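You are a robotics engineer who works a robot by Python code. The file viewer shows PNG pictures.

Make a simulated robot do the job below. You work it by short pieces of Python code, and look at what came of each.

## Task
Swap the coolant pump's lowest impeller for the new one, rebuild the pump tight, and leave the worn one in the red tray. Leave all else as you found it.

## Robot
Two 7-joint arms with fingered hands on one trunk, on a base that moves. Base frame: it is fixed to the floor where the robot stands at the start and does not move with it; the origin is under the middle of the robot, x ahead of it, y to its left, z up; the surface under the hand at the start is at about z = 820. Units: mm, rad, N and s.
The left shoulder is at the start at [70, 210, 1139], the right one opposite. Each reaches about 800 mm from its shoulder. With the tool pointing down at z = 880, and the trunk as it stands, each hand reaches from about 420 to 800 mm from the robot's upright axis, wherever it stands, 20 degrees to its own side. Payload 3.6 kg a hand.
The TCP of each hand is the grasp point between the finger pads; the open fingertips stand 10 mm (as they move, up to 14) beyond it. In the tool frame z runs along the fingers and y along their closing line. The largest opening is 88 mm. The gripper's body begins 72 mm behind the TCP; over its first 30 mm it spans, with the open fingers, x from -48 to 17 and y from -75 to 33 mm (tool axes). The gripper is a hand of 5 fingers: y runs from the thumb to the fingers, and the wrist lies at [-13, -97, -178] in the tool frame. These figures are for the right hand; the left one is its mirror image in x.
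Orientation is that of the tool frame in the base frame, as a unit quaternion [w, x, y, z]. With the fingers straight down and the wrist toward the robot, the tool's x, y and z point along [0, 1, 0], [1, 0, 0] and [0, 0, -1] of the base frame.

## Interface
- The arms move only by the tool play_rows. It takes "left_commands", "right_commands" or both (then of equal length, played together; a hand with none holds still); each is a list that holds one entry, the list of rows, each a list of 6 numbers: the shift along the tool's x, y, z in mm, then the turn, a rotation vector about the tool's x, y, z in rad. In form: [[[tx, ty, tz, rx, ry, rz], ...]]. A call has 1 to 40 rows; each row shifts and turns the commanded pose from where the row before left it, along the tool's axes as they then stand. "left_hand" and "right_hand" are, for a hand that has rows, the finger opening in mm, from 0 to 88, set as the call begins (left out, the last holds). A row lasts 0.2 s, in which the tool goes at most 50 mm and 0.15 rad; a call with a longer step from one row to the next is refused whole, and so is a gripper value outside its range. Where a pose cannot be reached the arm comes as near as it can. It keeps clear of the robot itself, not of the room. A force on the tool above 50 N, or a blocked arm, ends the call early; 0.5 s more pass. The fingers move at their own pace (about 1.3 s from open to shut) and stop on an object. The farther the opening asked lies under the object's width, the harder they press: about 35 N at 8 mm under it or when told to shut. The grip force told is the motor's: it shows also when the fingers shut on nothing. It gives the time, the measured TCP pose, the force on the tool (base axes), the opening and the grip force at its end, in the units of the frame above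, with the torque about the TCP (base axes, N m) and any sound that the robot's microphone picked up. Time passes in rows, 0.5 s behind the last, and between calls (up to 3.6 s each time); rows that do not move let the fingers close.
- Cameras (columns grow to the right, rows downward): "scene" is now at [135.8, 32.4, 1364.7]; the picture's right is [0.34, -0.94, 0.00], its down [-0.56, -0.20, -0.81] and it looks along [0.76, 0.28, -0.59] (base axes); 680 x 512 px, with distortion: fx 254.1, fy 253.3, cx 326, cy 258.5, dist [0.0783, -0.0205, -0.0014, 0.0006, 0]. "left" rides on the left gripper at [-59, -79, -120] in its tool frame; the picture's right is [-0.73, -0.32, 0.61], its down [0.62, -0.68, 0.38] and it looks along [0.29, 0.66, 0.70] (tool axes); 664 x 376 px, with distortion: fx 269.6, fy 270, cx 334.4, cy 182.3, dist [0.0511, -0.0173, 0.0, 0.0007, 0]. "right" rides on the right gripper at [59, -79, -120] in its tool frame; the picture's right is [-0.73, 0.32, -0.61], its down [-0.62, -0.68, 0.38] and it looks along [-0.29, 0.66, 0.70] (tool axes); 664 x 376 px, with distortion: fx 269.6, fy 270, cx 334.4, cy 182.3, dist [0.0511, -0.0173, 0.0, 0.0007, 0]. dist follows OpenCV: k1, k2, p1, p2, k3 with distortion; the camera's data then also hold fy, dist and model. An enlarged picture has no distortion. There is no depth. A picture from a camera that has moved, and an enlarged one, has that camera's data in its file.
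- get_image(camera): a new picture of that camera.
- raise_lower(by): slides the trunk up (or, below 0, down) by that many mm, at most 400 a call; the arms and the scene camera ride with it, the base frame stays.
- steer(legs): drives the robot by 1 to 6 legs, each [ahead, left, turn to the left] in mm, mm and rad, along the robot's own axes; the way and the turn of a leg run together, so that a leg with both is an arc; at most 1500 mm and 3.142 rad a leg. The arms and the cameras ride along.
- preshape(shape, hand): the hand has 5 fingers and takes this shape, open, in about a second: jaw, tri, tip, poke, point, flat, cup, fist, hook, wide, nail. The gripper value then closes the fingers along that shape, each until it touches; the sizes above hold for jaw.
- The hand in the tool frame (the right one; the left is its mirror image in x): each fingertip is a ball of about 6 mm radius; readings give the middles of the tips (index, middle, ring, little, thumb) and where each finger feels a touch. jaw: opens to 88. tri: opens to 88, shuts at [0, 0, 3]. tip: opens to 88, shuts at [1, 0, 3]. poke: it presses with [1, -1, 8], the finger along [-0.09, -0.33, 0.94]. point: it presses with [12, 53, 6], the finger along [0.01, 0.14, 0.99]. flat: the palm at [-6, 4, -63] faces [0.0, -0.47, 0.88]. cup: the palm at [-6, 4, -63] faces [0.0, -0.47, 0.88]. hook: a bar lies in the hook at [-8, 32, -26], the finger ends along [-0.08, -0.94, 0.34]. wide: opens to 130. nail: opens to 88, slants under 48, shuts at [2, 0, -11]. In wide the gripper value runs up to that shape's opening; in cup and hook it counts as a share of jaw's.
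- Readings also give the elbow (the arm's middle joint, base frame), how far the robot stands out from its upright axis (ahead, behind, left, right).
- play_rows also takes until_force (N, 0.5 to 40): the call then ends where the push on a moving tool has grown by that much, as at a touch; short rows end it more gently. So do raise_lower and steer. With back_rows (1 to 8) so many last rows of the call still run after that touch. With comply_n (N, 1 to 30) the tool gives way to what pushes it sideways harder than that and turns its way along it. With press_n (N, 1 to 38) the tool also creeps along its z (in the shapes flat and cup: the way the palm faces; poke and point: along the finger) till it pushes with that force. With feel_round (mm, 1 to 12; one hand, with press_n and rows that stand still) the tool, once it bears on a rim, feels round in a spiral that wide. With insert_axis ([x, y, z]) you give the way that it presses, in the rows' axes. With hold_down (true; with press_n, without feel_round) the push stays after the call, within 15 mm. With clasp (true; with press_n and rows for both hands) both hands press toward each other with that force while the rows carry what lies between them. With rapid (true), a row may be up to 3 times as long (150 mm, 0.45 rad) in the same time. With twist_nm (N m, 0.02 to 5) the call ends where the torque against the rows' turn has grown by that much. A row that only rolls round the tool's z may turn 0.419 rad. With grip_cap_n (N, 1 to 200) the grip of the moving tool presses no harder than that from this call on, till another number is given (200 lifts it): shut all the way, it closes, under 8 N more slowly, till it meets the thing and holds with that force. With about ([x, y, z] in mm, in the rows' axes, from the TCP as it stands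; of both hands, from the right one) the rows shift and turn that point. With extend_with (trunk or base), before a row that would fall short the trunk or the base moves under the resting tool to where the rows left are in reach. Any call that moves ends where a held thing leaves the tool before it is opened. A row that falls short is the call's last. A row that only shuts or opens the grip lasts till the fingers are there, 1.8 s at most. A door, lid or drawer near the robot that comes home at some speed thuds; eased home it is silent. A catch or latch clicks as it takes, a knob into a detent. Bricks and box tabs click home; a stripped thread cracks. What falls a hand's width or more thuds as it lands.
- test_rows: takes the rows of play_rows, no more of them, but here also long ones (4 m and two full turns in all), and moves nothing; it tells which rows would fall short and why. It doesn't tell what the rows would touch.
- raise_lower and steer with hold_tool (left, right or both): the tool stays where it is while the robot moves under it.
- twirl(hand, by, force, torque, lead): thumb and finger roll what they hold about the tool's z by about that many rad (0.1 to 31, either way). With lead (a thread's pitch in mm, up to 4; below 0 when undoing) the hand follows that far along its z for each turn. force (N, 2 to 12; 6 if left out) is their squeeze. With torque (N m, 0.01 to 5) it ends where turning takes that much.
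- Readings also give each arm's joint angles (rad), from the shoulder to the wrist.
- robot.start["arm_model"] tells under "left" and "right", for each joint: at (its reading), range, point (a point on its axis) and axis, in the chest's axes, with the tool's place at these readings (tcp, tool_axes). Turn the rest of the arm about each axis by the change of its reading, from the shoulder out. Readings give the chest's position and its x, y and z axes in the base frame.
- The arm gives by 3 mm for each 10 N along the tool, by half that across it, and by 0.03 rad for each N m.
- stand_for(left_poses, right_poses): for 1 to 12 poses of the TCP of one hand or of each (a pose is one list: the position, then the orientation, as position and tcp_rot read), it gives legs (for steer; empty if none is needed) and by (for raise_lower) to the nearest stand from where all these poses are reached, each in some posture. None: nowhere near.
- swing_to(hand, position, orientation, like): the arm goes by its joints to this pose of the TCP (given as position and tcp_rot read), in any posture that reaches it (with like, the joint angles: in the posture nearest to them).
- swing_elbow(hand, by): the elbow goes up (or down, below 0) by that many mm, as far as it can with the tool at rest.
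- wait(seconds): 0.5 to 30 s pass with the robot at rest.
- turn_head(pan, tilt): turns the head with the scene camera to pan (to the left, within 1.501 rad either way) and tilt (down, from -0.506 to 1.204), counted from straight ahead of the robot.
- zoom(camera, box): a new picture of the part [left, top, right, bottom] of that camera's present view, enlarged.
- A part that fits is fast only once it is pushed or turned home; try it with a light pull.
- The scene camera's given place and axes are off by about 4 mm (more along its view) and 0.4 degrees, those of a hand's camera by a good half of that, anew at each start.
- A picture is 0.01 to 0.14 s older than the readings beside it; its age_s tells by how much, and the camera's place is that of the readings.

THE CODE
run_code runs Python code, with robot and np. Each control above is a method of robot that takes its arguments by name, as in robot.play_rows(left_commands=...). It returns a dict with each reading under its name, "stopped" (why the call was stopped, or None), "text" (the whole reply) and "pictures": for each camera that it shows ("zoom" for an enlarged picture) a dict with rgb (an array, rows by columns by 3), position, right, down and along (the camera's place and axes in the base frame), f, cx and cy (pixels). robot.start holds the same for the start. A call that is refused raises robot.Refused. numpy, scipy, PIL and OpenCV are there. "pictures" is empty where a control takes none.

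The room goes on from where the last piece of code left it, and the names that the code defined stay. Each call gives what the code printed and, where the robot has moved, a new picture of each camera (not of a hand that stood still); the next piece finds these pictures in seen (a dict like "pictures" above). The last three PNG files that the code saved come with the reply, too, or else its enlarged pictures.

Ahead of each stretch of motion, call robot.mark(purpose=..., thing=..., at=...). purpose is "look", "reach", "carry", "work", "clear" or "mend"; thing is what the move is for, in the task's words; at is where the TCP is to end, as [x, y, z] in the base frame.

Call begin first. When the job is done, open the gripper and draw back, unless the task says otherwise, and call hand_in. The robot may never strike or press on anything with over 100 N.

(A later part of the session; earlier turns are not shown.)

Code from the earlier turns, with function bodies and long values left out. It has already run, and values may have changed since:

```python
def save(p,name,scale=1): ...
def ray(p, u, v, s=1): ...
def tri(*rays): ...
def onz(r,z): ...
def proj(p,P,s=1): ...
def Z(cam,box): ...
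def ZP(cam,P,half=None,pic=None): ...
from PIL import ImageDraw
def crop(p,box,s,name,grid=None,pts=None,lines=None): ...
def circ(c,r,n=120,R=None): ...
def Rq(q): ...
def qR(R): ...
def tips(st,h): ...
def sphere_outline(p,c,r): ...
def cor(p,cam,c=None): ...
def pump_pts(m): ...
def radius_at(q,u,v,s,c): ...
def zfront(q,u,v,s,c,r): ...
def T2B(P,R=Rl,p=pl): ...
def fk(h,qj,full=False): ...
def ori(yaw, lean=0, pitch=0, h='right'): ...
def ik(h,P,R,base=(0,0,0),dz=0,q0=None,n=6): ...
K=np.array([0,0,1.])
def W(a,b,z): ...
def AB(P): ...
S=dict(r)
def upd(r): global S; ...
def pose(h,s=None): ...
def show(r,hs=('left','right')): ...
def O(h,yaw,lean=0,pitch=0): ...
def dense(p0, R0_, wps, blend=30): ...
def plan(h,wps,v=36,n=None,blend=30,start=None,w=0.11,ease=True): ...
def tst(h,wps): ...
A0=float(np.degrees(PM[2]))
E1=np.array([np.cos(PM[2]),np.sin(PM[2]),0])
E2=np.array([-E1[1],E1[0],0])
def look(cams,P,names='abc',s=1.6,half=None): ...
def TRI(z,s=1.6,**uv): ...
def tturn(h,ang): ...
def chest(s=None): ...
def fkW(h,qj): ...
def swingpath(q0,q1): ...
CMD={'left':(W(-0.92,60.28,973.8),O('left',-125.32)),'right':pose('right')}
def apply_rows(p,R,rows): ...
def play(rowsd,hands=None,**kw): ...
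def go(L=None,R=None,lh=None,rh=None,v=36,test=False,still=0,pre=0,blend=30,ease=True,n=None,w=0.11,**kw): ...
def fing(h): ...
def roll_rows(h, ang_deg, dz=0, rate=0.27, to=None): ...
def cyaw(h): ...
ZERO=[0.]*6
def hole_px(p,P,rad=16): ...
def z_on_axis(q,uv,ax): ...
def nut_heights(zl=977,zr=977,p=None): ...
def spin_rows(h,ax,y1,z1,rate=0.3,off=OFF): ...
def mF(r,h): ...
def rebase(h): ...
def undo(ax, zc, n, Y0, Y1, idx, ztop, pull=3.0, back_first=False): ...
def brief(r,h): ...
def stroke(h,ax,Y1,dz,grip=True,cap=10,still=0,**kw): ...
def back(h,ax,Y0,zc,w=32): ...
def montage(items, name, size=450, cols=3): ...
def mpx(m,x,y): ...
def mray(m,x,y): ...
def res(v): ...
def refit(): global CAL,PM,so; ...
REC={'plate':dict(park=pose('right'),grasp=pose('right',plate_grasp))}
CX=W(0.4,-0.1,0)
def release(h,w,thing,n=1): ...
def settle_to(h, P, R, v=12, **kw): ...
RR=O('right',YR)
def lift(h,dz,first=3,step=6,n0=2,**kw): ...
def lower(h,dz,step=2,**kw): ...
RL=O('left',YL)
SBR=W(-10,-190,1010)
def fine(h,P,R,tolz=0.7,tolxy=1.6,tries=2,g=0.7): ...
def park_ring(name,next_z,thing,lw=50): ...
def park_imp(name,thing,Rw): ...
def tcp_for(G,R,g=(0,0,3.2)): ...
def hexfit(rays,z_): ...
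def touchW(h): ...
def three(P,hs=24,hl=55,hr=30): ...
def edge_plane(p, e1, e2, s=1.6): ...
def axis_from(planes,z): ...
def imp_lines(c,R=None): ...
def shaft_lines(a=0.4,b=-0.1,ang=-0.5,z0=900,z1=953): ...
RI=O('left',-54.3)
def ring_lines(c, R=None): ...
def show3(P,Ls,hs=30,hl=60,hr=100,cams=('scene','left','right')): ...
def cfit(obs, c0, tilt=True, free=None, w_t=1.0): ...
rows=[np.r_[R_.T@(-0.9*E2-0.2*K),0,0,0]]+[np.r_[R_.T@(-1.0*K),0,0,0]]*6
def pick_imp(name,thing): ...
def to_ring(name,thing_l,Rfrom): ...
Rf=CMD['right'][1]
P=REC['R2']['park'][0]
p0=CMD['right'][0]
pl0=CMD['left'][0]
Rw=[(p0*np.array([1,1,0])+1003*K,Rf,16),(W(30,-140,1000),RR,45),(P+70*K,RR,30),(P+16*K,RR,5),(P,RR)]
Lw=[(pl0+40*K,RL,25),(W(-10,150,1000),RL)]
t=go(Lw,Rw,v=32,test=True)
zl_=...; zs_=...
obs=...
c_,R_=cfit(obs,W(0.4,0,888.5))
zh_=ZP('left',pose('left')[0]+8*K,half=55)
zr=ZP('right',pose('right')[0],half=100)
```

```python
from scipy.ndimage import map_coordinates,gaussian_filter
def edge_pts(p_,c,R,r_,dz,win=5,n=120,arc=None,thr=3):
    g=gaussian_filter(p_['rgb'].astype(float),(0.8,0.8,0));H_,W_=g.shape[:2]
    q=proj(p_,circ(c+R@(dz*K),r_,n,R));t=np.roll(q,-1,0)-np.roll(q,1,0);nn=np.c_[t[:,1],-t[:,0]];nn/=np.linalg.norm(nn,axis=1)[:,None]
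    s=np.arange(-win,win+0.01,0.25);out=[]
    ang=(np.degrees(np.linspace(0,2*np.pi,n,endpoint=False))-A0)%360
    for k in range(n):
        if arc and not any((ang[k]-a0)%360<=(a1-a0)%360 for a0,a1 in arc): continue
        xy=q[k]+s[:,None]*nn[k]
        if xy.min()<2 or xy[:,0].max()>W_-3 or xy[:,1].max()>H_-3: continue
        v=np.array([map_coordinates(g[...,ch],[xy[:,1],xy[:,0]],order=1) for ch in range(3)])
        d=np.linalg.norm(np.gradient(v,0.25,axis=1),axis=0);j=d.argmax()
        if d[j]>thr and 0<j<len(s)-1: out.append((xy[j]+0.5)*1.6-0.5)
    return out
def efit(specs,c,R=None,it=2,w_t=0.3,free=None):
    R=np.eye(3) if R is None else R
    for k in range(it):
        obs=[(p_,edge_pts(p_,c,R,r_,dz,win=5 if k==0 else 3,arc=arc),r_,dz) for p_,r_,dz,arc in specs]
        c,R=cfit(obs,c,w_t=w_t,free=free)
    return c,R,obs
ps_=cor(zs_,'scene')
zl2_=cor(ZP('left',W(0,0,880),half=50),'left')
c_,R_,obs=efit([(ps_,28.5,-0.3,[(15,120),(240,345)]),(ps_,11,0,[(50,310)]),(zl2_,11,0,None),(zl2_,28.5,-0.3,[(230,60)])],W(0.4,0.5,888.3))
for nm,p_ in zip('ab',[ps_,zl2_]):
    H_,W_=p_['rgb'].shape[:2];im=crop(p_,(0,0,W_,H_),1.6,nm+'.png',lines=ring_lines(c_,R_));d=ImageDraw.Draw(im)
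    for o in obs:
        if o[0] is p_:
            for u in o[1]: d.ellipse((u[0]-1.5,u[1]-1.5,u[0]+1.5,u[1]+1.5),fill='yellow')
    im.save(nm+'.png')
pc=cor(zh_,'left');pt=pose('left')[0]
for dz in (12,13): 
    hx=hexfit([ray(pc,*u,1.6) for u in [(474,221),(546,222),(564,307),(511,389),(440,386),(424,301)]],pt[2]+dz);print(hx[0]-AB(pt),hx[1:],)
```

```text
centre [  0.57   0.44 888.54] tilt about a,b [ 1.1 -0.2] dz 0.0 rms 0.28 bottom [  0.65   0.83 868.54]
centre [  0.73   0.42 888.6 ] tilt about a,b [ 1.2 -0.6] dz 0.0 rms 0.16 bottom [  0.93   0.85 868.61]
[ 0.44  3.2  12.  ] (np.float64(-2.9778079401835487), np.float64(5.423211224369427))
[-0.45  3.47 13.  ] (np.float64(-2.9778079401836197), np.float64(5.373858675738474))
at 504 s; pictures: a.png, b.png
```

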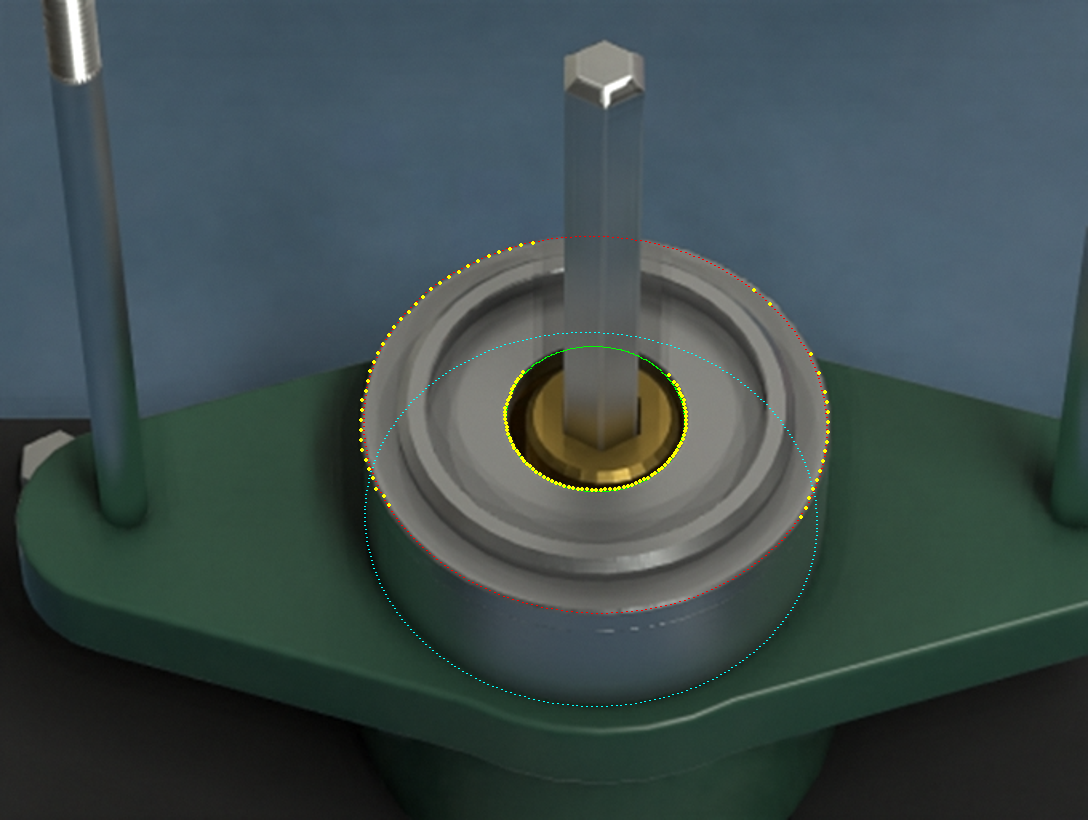

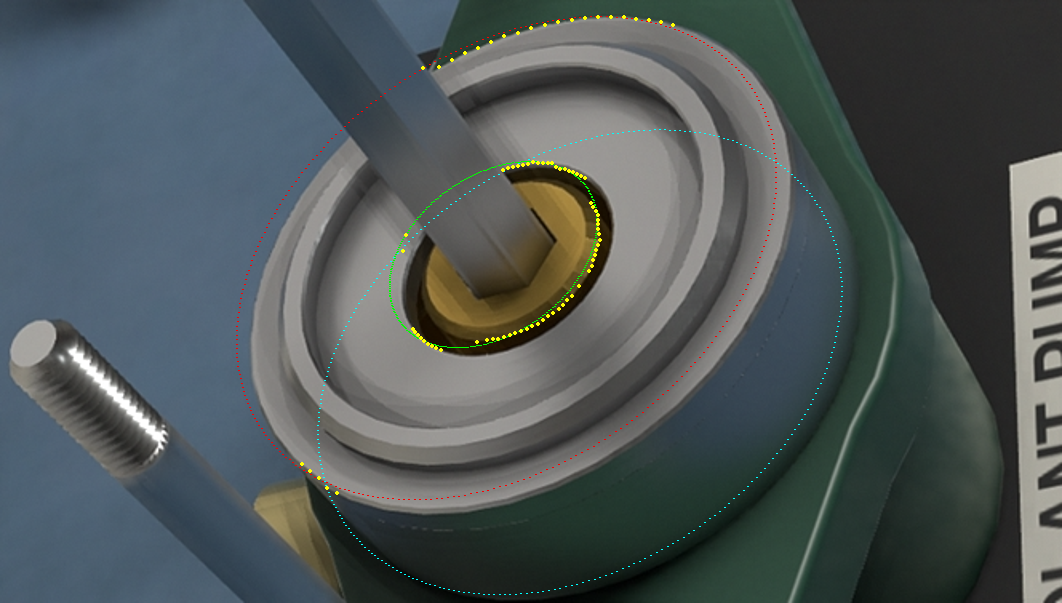

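```python
def imp_in(tcp_ab,yaw,thing,zl=969,Rw=None):
    global RI
    RI=O('left',yaw);a,b=tcp_ab
    robot.mark(purpose='carry',thing=thing,at=W(a,b,zl).tolist())
    Lw=[(W(a,b+30,1002),RI,20),(W(a,b,998),RI,14),(W(a,b,zl),RI)]
    pr_=CMD['right'][0]
    if Rw is None: Rw=[(pr_+60*K,RR,30),(SBR,RR)]
    t=go(Lw,Rw,v=24,test=True)
    if 'fall short' in t['text']: return
    r=go(Lw,Rw,v=24,still=1);fing('left');fing('right')
    z={'scene':ZP('scene',W(0.4,0,964),half=24),'left':ZP('left',W(0.4,0,968),half=70),'right':ZP('right',W(0.4,0,966),half=42)}
    for c,n in zip(z,'abc'): save(z[c],n+'.png',1.6)
    return {c:cor(z[c],c) for c in z}
z3=imp_in((-1,-3.4),-52.6,'impeller 2')
```

```text
10 every row is in reach
left 
t507.4 left ab [ -1.23  -3.91 968.2 ] yaw -52.9 err [-0.23 -0.51 -0.8 ] [ 0.2 -0.2 -0.3] F [ 0.4 -0.6 -1.9] T [0.0, 0.0, -0.02] w 29.6 gf 15.7 
t507.4 right ab [  -9.66 -190.1  1009.3 ] yaw 54.9 err [ 0.34 -0.1  -0.7 ] [-0.4  0.2 -0.1] F [-0.2  0.7 -1. ] T [-0.03, 0.01, 0.0] w 50.7 gf 14.1 
  tips [[-7.0, 19.4, 3.4], [6.7, 22.2, 3.0], [20.7, -3.9, -55.1], [31.5, -4.9, -58.3], [-0.3, -24.0, 2.6]] touch [[-5.7, 15.8, 2.9], [6.7, 17.6, 2.8], None, None, [1.4, -20.1, 2.8]]
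  tips [[7.6, 30.8, 2.9], [-7.3, 29.4, 3.3], [-21.4, -3.8, -54.2], [-31.0, -4.6, -59.7], [0.1, -32.8, 2.6]] touch [[5.8, 26.6, 3.6], [-6.3, 27.1, 3.5], None, None, [0.0, -30.3, 1.5]]
at 507 s; pictures: scene, right, left, a.png, b.png, c.png
```

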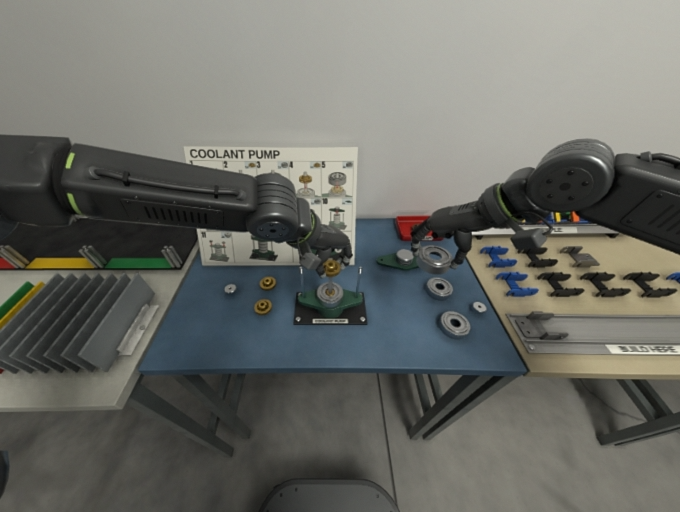

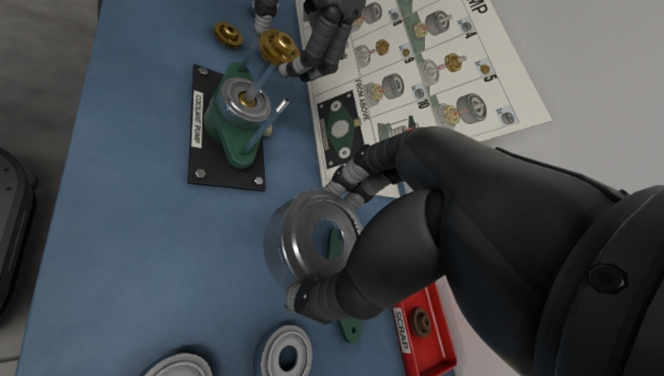

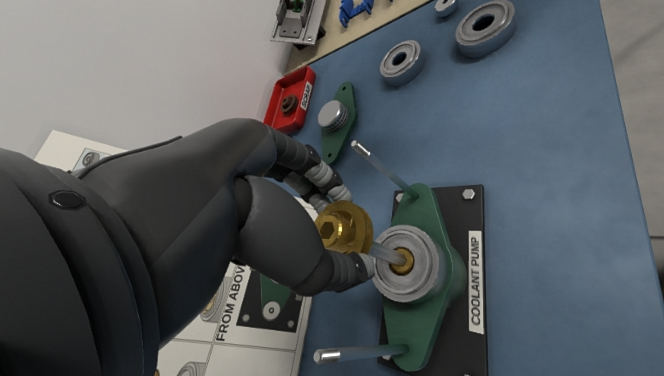

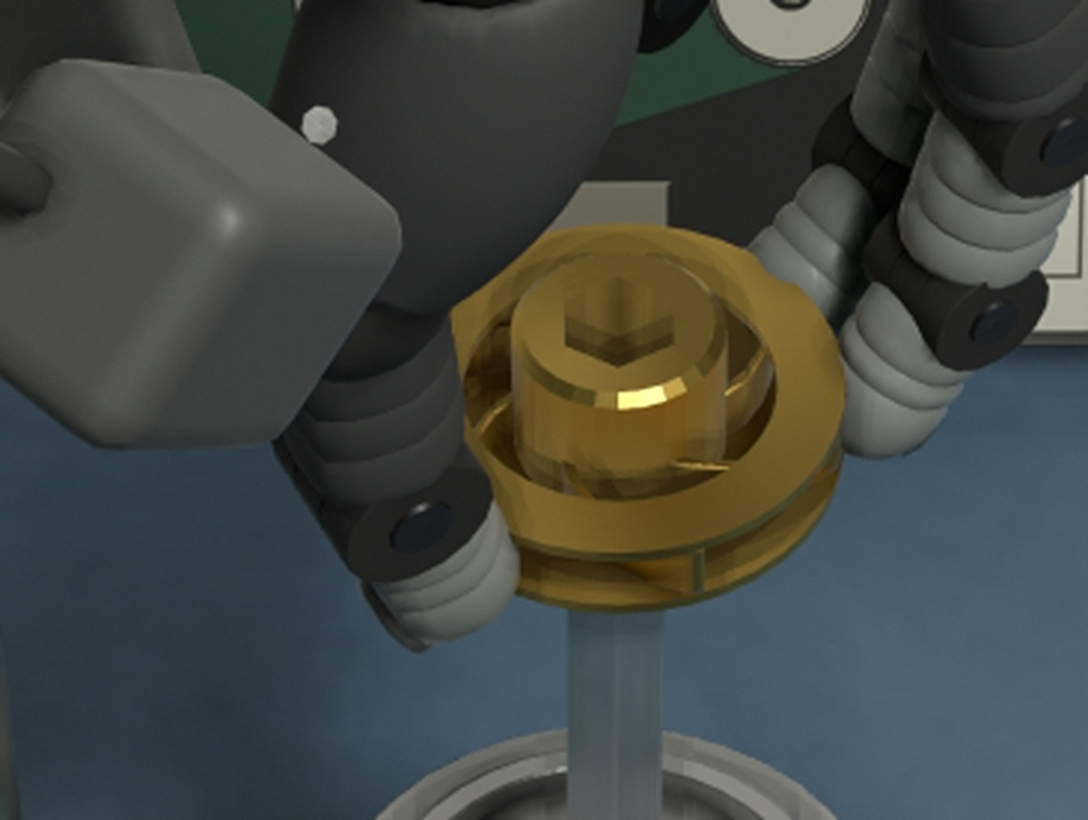

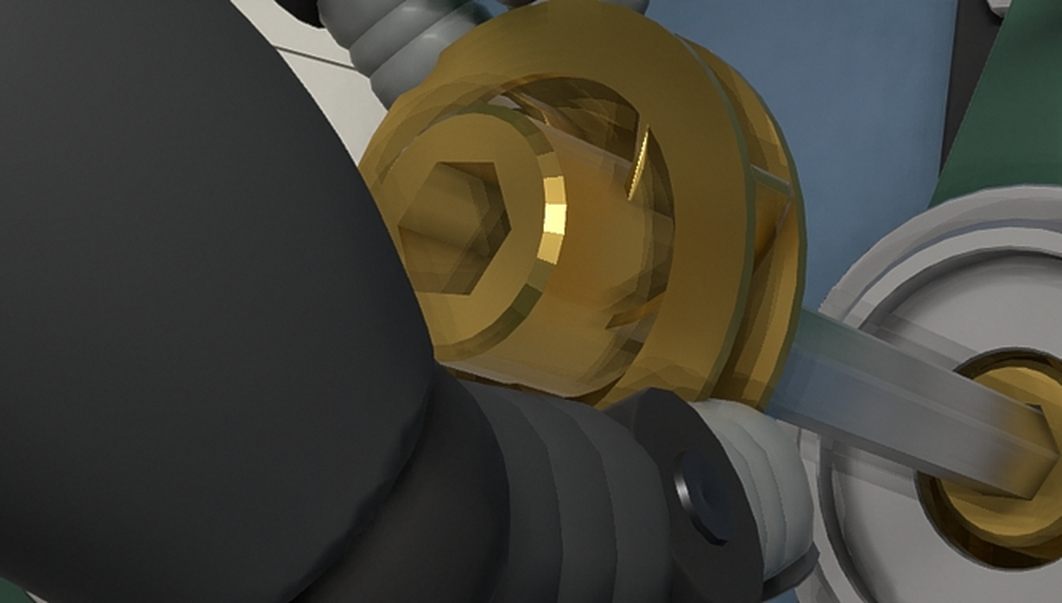

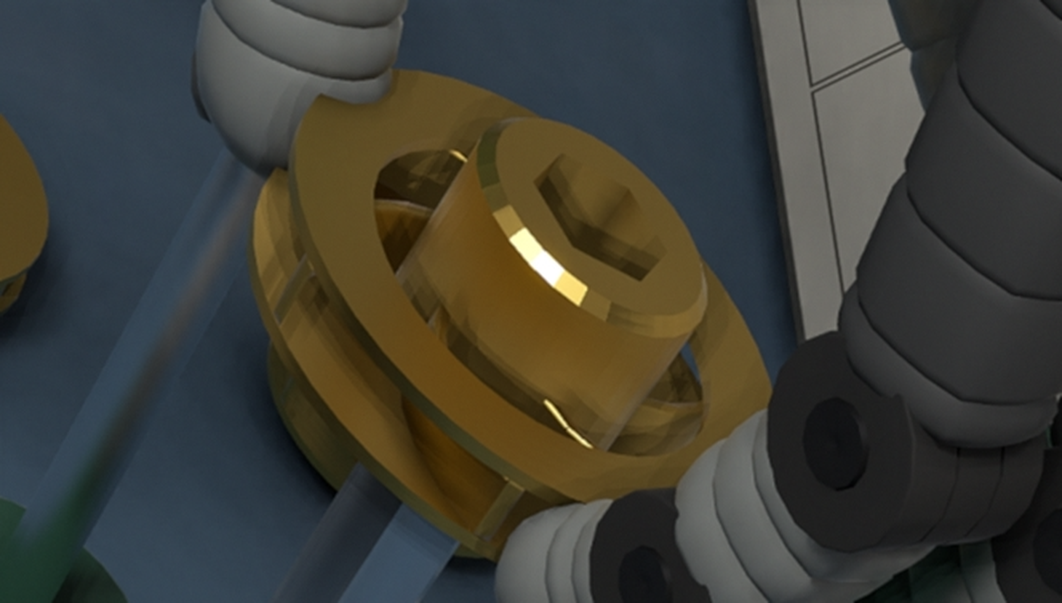

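```python
def az(p_,pts):
    a=[]
    for u in pts:
        o,d=ray(p_,*u,1.6);a.append(np.arctan2(d@E2,d@E1))
    return np.mean(a)
def offs(z,obs):
    A=[];b=[]
    for c,(part,shaft) in obs.items():
        a1,a0=az(z[c],part),az(z[c],shaft);D=np.linalg.norm((CX-z[c]['position'])[:2])
        A.append([-np.sin(a0),np.cos(a0)]);b.append((a1-a0)*D)
    x=np.linalg.lstsq(np.array(A),np.array(b),rcond=None)[0];print('lateral',np.round(b,2),'offset a,b',x.round(2),'res',(np.array(A)@x-b).round(2));return x
x=offs(z3,dict(scene=([(512,400),(727,400)],[(568,640),(664,640)]),right=([(440,208),(660,388)],[(340,492),(445,567)]),left=([(439,162),(471,294),(494,161),(415,291)],[(830,318),(800,429)])))
print(hexfit([ray(z3['left'],*u,1.6) for u in [(439,162),(494,161),(511,228),(471,294),(415,291),(399,227)]],981.5))
print(hexfit([ray(z3['scene'],*u,1.6) for u in [(565,298),(620,276),(674,299),(674,342),(619,366),(565,342)]],981.5))
```

```text
lateral [-0.13 -0.44  0.03] offset a,b [ 0.44 -0.11] res [ 0.03 -0.01 -0.03]
(array([ -1.77,  -0.15, 981.5 ]), np.float64(0.9419675003633997), np.float64(5.333761974812593))
(array([ -0.93,  -0.4 , 981.5 ]), np.float64(-0.5933587624716421), np.float64(5.382886397493761))
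at 507 s; pictures: none, as the robot has not moved
```

```python
def slide_on(x,zseat,first=4):
    R_=CMD['left'][1];z0=pose('left')[0][2];d=-(x[0]*E1+x[1]*E2)
    rows=[np.r_[R_.T@(d/2-(z0-964.5)/2*K),0,0,0]]*2+[np.r_[R_.T@(-1.4*K),0,0,0]]*5
    L_=957.5-(zseat+5);n=int(np.ceil(L_/3.4));rows+=[np.r_[R_.T@(-L_/n*K),0,0,0]]*n+[np.r_[R_.T@(-1.6*K),0,0,0]]*6
    r=play({'left':rows},comply_n=1.5,until_force=5);fing('left');return r
robot.mark(purpose='carry',thing='impeller 2',at=W(-1.6,-3.8,896.5).tolist())
r=slide_on(x,896.5)
zs_=ZP('scene',W(0.4,0,905),half=34);save(zs_,'a.png',1.6)
zr=ZP('right',W(0.4,0,905),half=42);save(zr,'b.png',1.6)
```

```text
t513.5 left ab [  0.22  -2.3  899.1 ] yaw -52.9 err [0. 0. 0.] [0. 0. 0.] F [-0.8 -0.6  1.2] T [0.01, -0.03, -0.04] w 29.3 gf 15.5 ["stopped in row 29 (left hand): the force on the tool changed by as much as was asked; the commanded pose now lies on the row's line, as far along as t"]
  tips [[-7.0, 19.4, 3.4], [8.1, 21.9, 2.8], [20.7, -3.9, -55.1], [31.5, -4.9, -58.3], [0.2, -22.5, 3.2]] touch [[-6.2, 15.8, 3.0], [8.0, 19.2, 4.0], None, None, [-0.3, -19.7, 3.3]]
at 514 s; pictures: scene, left, a.png, b.png
```

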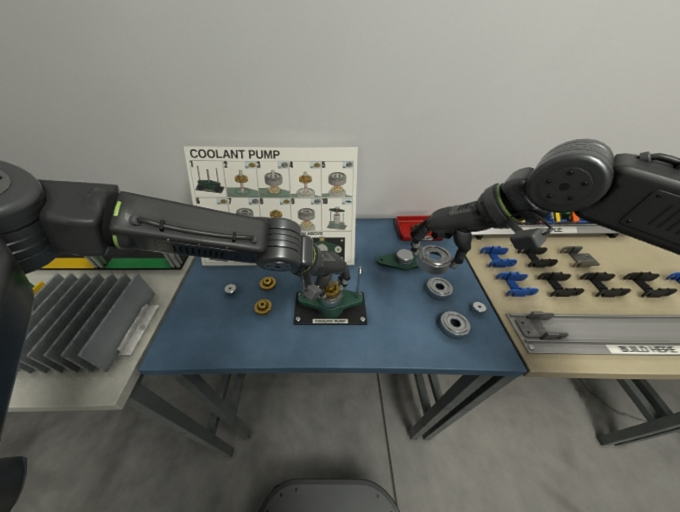

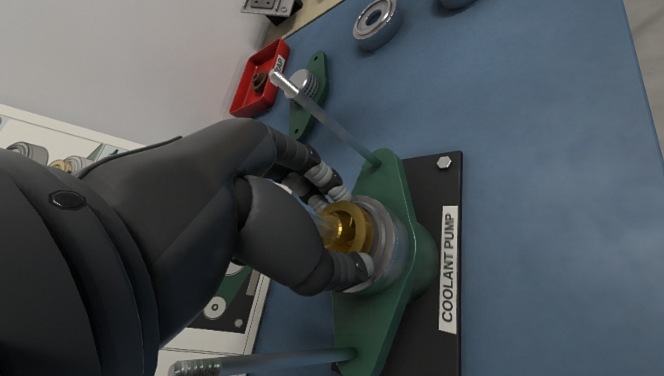

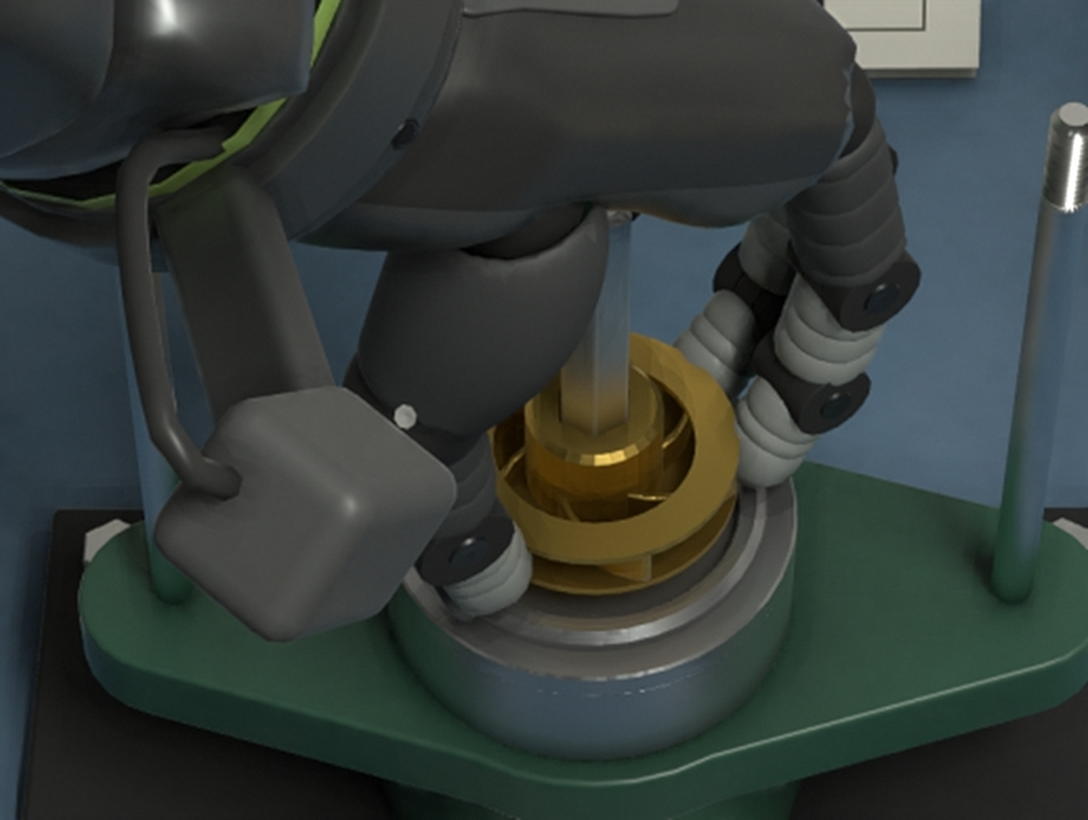

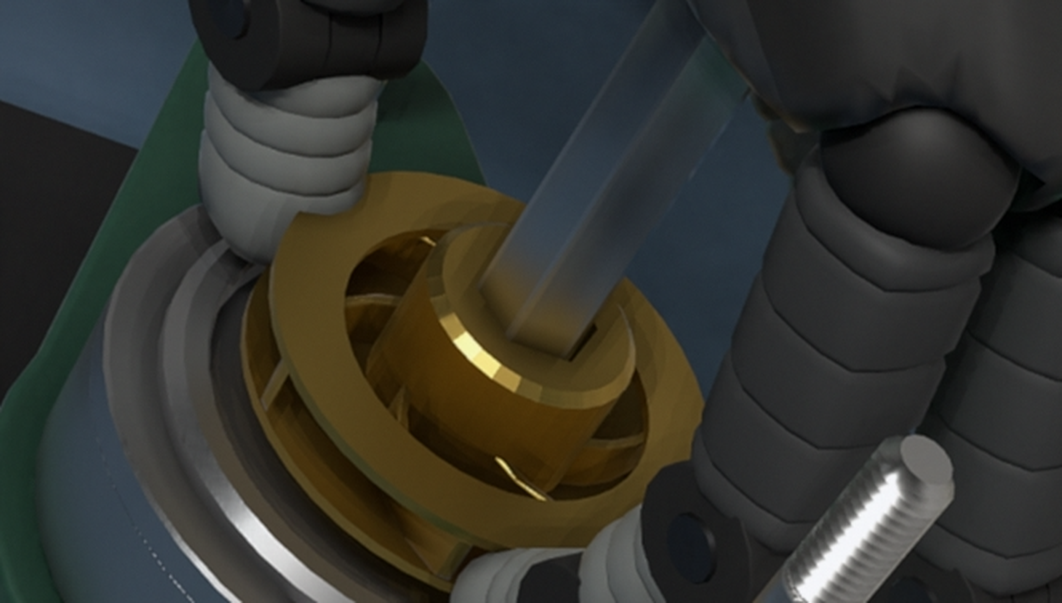

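```python
release('left',48,'impeller 2')
def check_imp(k):
    c=W(0.4,-0.1,888.4+20*(k-1))
    return show3(c-10*K,[(circ(c+dz*K,r_,240),col) for dz,r_,col in [(0,8.6,'red'),(-8.1,20,'red'),(-15,20,'cyan')]]+ring_lines(c-20*K)[:1],hs=30,hr=42,cams=('scene','right'))
z3=check_imp(2)
```

```text
t515.1 left ab [  0.47  -2.64 898.9 ] yaw -52.9 err [ 0.25 -0.34 -0.2 ] [0.1 0.2 0. ] F [-0.2 -0.   0.1] T [0.0, 0.02, 0.02] w 47.4 gf 0.0
at 515 s; pictures: scene, left, a.png, b.png
```

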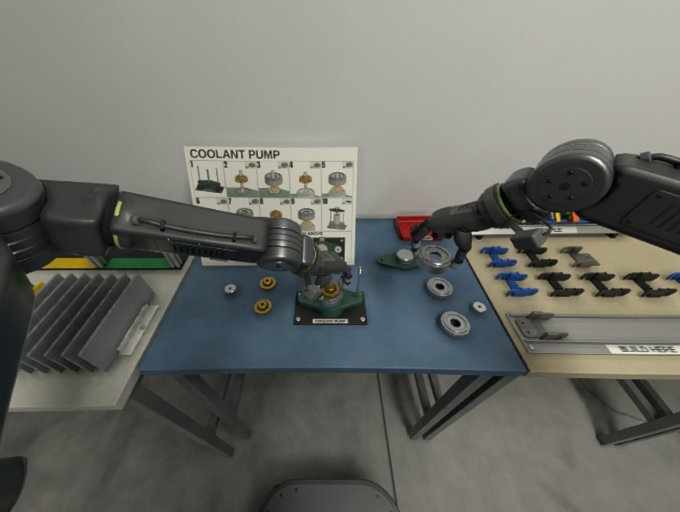

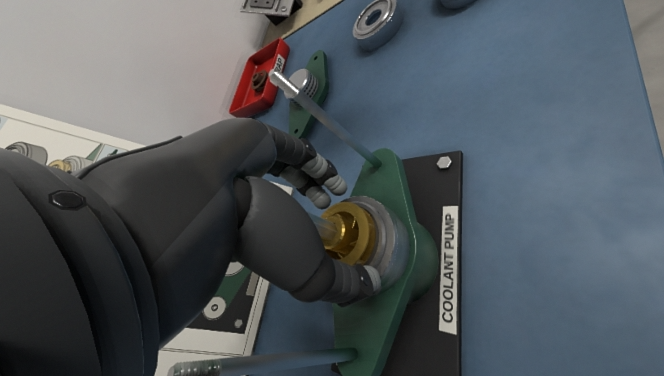

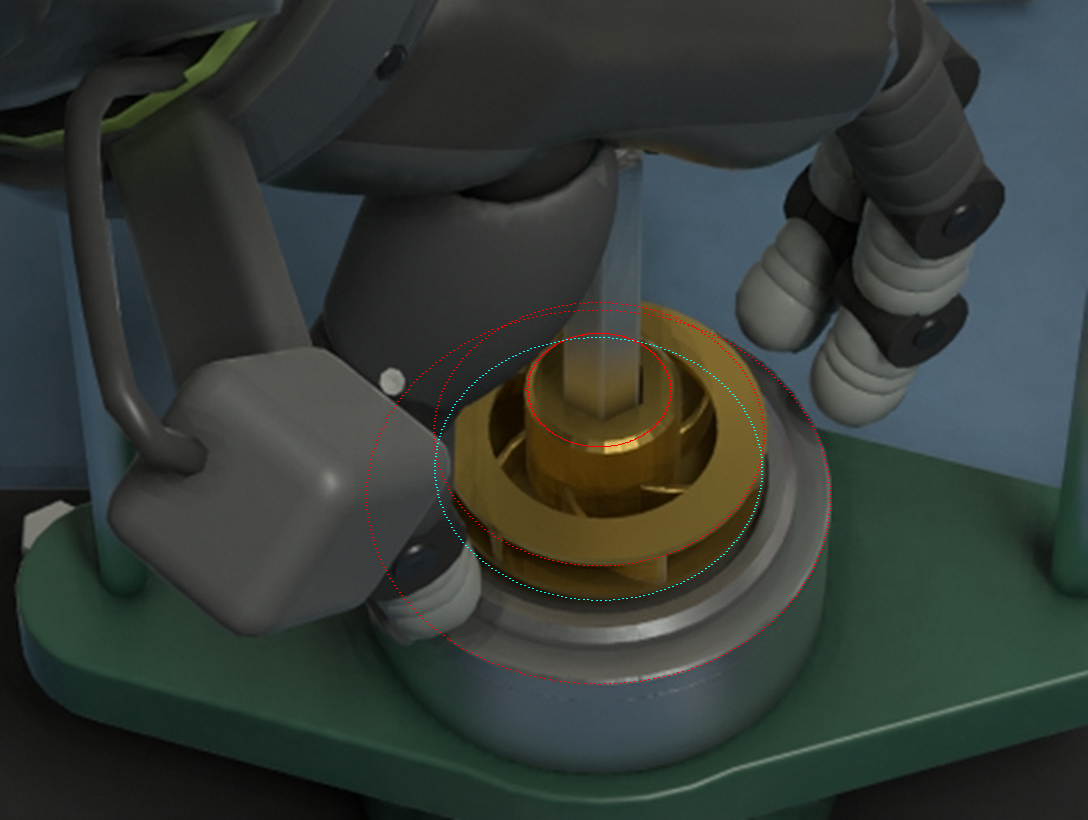

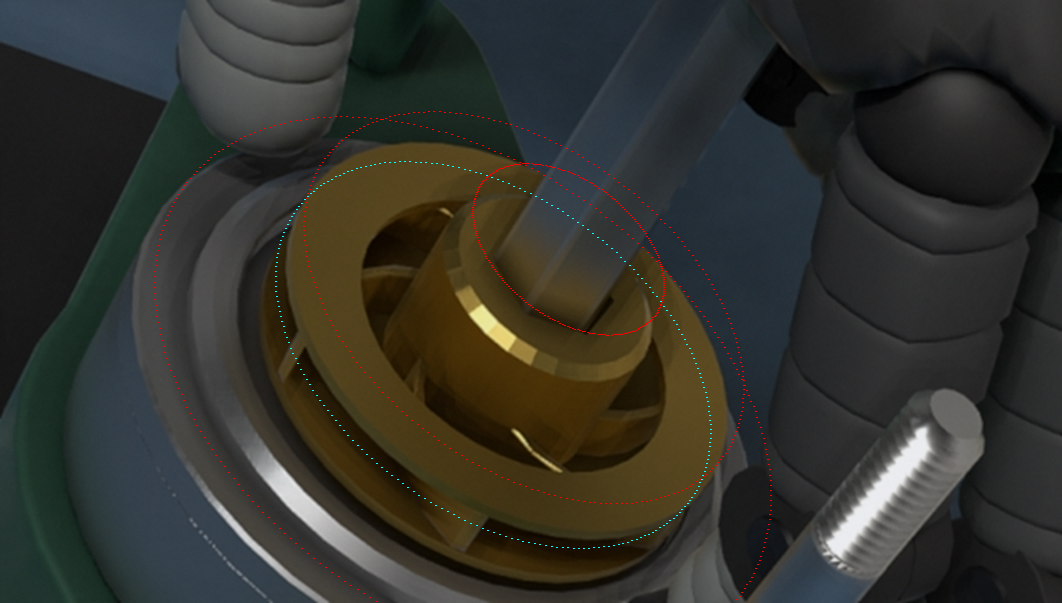

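```python
def go2(L,R,dl=0,dr=0,vl=32,vr=28,lh=None,rh=None,still=1,bl=30,**kw):
    rl=[ZERO]*dl+plan('left',L,vl,start=CMD['left']);rr=[ZERO]*dr+plan('right',R,vr,start=CMD['right'])
    n=max(len(rl),len(rr))
    rl=[ZERO]*dl+plan('left',L,vl,n=(n-dl if dl else None),start=CMD['left']);rr=[ZERO]*dr+plan('right',R,vr,n=(n-dr if dr else None),start=CMD['right'])
    n+=still;rl=rl+[ZERO]*(n-len(rl));rr=rr+[ZERO]*(n-len(rr))
    # least distance of the two TCPs on the way
    dm=min(np.linalg.norm(apply_rows(*CMD['left'],rl[:k])[0]-apply_rows(*CMD['right'],rr[:k])[0]) for k in range(1,n+1))
    t=robot.test_rows(left_commands=[[list(map(float,x)) for x in rl]],right_commands=[[list(map(float,x)) for x in rr]])
    print(n,'rows; least gap',round(dm),t['text'].split('fingertips at')[0][:200].replace('\n',' '))
    if 'fall short' in t['text'] or dm<150: raise RuntimeError('not played')
    return play({'left':rl,'right':rr},{'left':lh,'right':rh},**kw)
def ring_in(k,tcp_ab,nxt,thing,zh):
    a,b=tcp_ab;Pn=nxt*np.array([1,1,0])
    CMD['left']=(CMD['left'][0],O('left',round(cyaw('left'),1)));Rl=CMD['left'][1]
    robot.mark(purpose='carry',thing=thing,at=W(a,b,zh-10).tolist())
    Lw=[(CMD['left'][0]*np.array([1,1,0])+998*K,Rl,14),(Pn+995*K-15*E2,RL,45),(Pn+917*K,RL)]
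    Rw=[(W(a,b,1004),RR,16),(W(a,b,zh),RR)]
    go2(Lw,Rw,dr=5,vl=34,vr=26);fing('right')
    z={'scene':ZP('scene',W(0.4,0,zh-12),half=30),'left':ZP('left',W(0.4,0,zh-12),half=62),'right':ZP('right',W(0.4,0,zh-8),half=105)}
    for c,n in zip(z,'abc'): save(z[c],n+'.png',1.6)
    return {c:cor(z[c],c) for c in z}
z3=ring_in(2,(1.5,0.9),REC['I3']['park'][0],'ring 2',915)
```

```text
19 rows; least gap 158 every row is in reach left 
t520.0 left ab [ -2.39 157.32 916.5 ] yaw -55.0 err [-1.9  -1.23 -0.5 ] [-0.1 -0.6 -0. ] F [-0.8 -0.1 -0.2] T [0.0, 0.01, -0.01] w 47.4 gf 0.0 
t520.0 right ab [  3.67   1.83 913.7 ] yaw 54.9 err [ 2.17  0.93 -1.3 ] [-0.4  0.1 -0.1] F [ 0.  -0.4 -1.1] T [-0.02, 0.01, -0.02] w 49.1 gf 15.8 
  tips [[5.7, 30.6, 3.3], [-7.1, 29.3, 3.4], [-21.4, -3.8, -54.2], [-31.0, -4.6, -59.7], [-1.9, -32.8, 1.9]] touch [[5.3, 26.8, 4.2], [-6.7, 27.1, 3.4], None, None, [-0.6, -29.0, 2.3]]
at 520 s; pictures: scene, right, left, a.png, b.png, c.png
```

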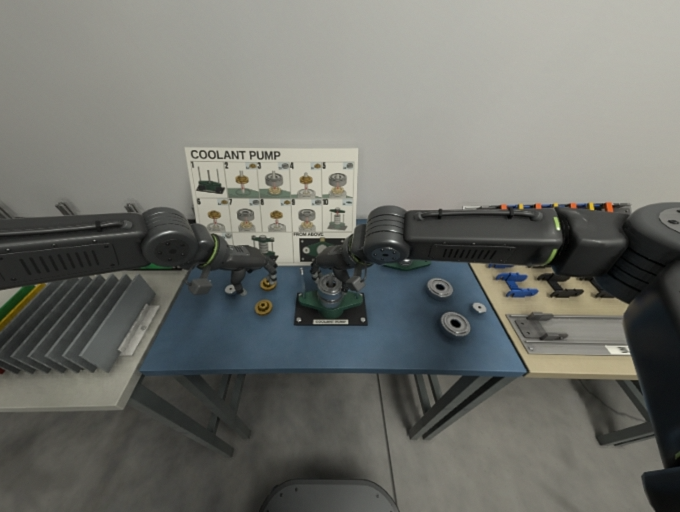

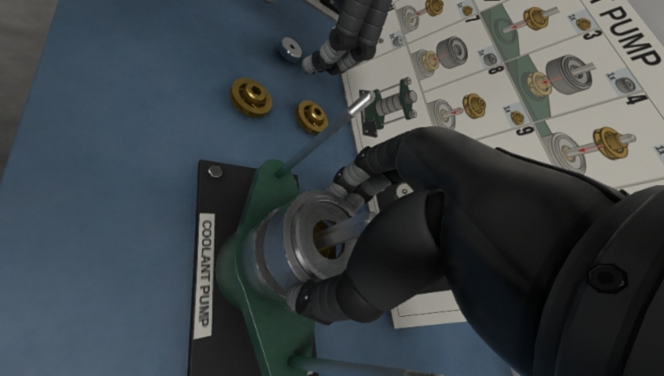

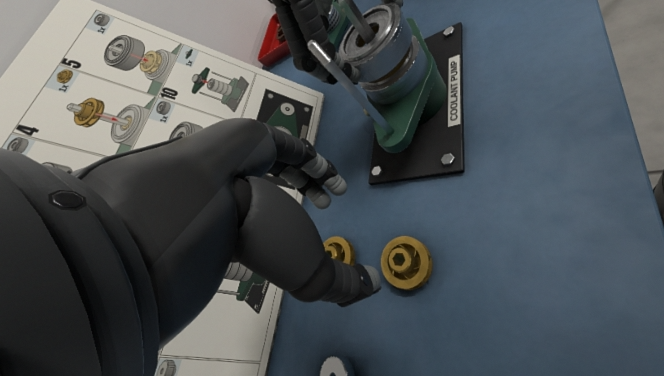

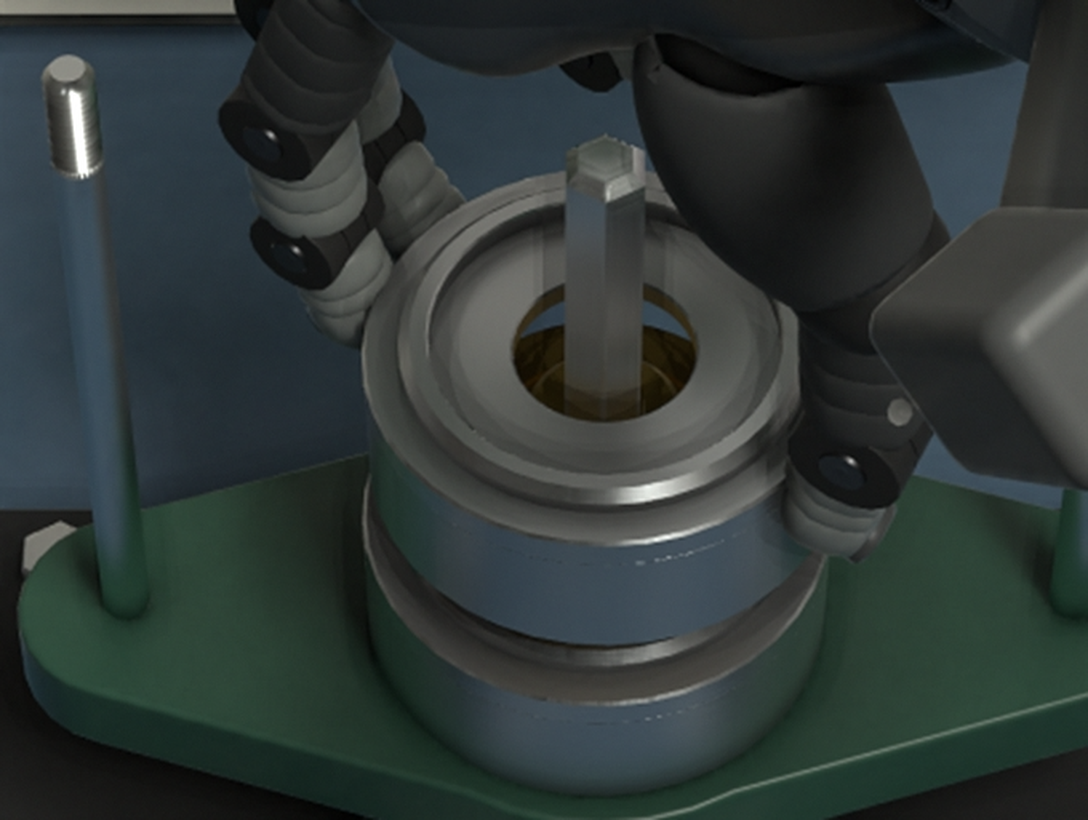

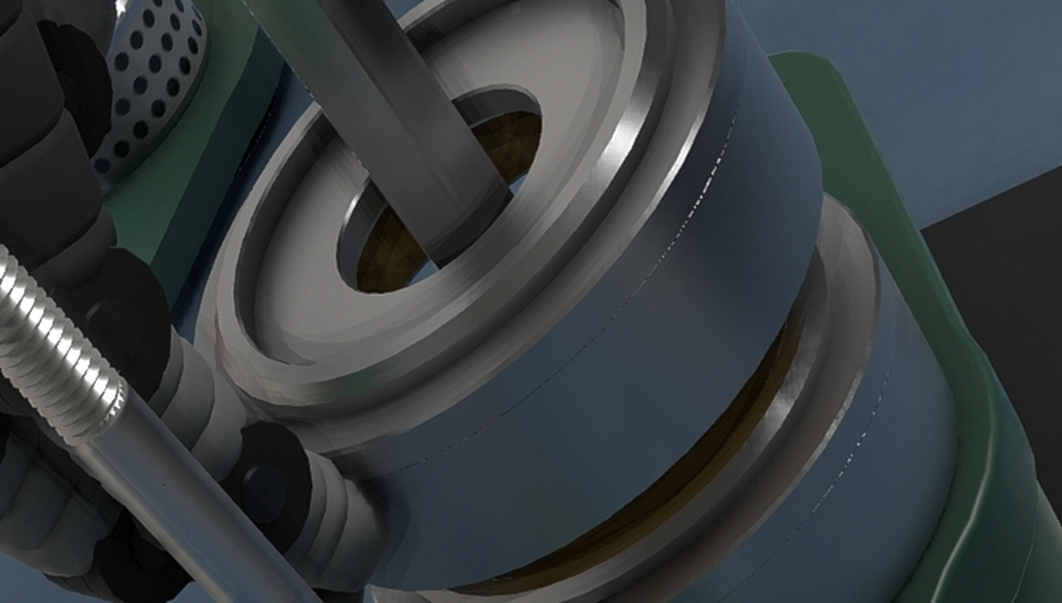

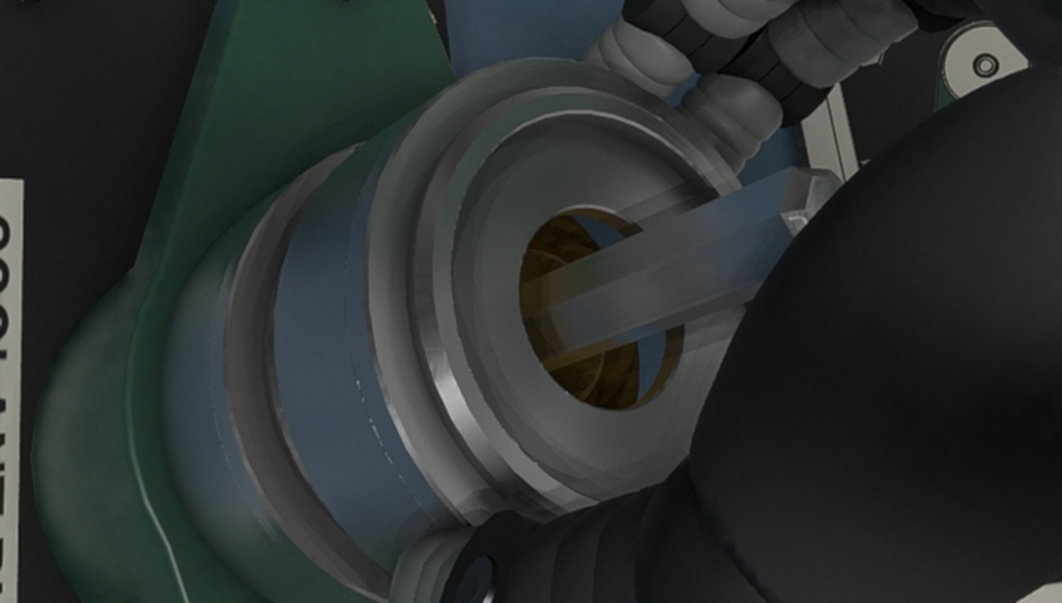

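```python
x=offs(z3,dict(scene=([(513,352),(698,352)],[(565,350),(643,350)]),left=([(344,279),(533,97)],[(371,179),(460,116)]),right=([(565,208),(632,404)],[(600,250),(630,341)])))
x2=offs(z3,dict(scene=([(370,470)],[(363,520)]),left=([(810,138)],[(890,275)])))
c_,R_,obs=efit([(z3['scene'],11,0,[(60,300)]),(z3['scene'],28.5,-20,[(110,230)]),(z3['scene'],28.5,-0.3,[(80,110)])],W(2,-0.3,917.5))
```

```text
lateral [-0.17  0.58 -0.29] offset a,b [ 0.7  -0.14] res [ 0.05 -0.02 -0.05]
lateral [-1.15  0.39] offset a,b [ 0.81 -1.1 ] res [ 0. -0.]
centre [  1.69  -0.43 918.92] tilt about a,b [-0.4  0.7] dz 0.0 rms 0.21 bottom [  1.44  -0.58 898.92]
centre [  0.58  -0.45 920.51] tilt about a,b [-0.6  0.1] dz 0.0 rms 0.11 bottom [  0.56  -0.66 900.51]
at 520 s; pictures: none, as the robot has not moved
```

```python
def seat_ring(x,dz,k):
    R_=CMD['right'][1];d=-(x[0]*E1+x[1]*E2)
    rows=[np.r_[R_.T@(d/2-1.8*K),0,0,0]]*2+[np.r_[R_.T@(-1.2*K),0,0,0]]*int(np.ceil((dz+4.5-3.6)/1.2))
    r=play({'right':rows},comply_n=1.5,until_force=7);fing('right')
    c=W(0.4,-0.1,868.5+20*k)
    return show3(c-8*K,ring_lines(c),hl=62,hr=105)
robot.mark(purpose='work',thing='ring 2',at=W(3,2.3,904).tolist())
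z3=seat_ring((0.7,-0.5),10,2)
```

```text
t523.1 right ab [  1.96   1.28 902.3 ] yaw 55.0 err [0. 0. 0.] [0. 0. 0.] F [0.1 1.  1.2] T [0.05, -0.04, 0.0] w 48.7 gf 15.4 ["stopped in row 12 (right hand): the force on the tool changed by as much as was asked; the commanded pose now lies on the row's line, as far along as "]
  tips [[7.9, 30.0, 2.6], [-7.9, 30.3, 2.8], [-21.4, -3.8, -54.2], [-31.0, -4.6, -59.7], [0.2, -34.1, 1.9]] touch [[5.7, 27.7, 2.9], [-6.9, 26.1, 3.5], None, None, [0.4, -30.5, 1.3]]
at 523 s; pictures: scene, right, a.png, b.png, c.png
```

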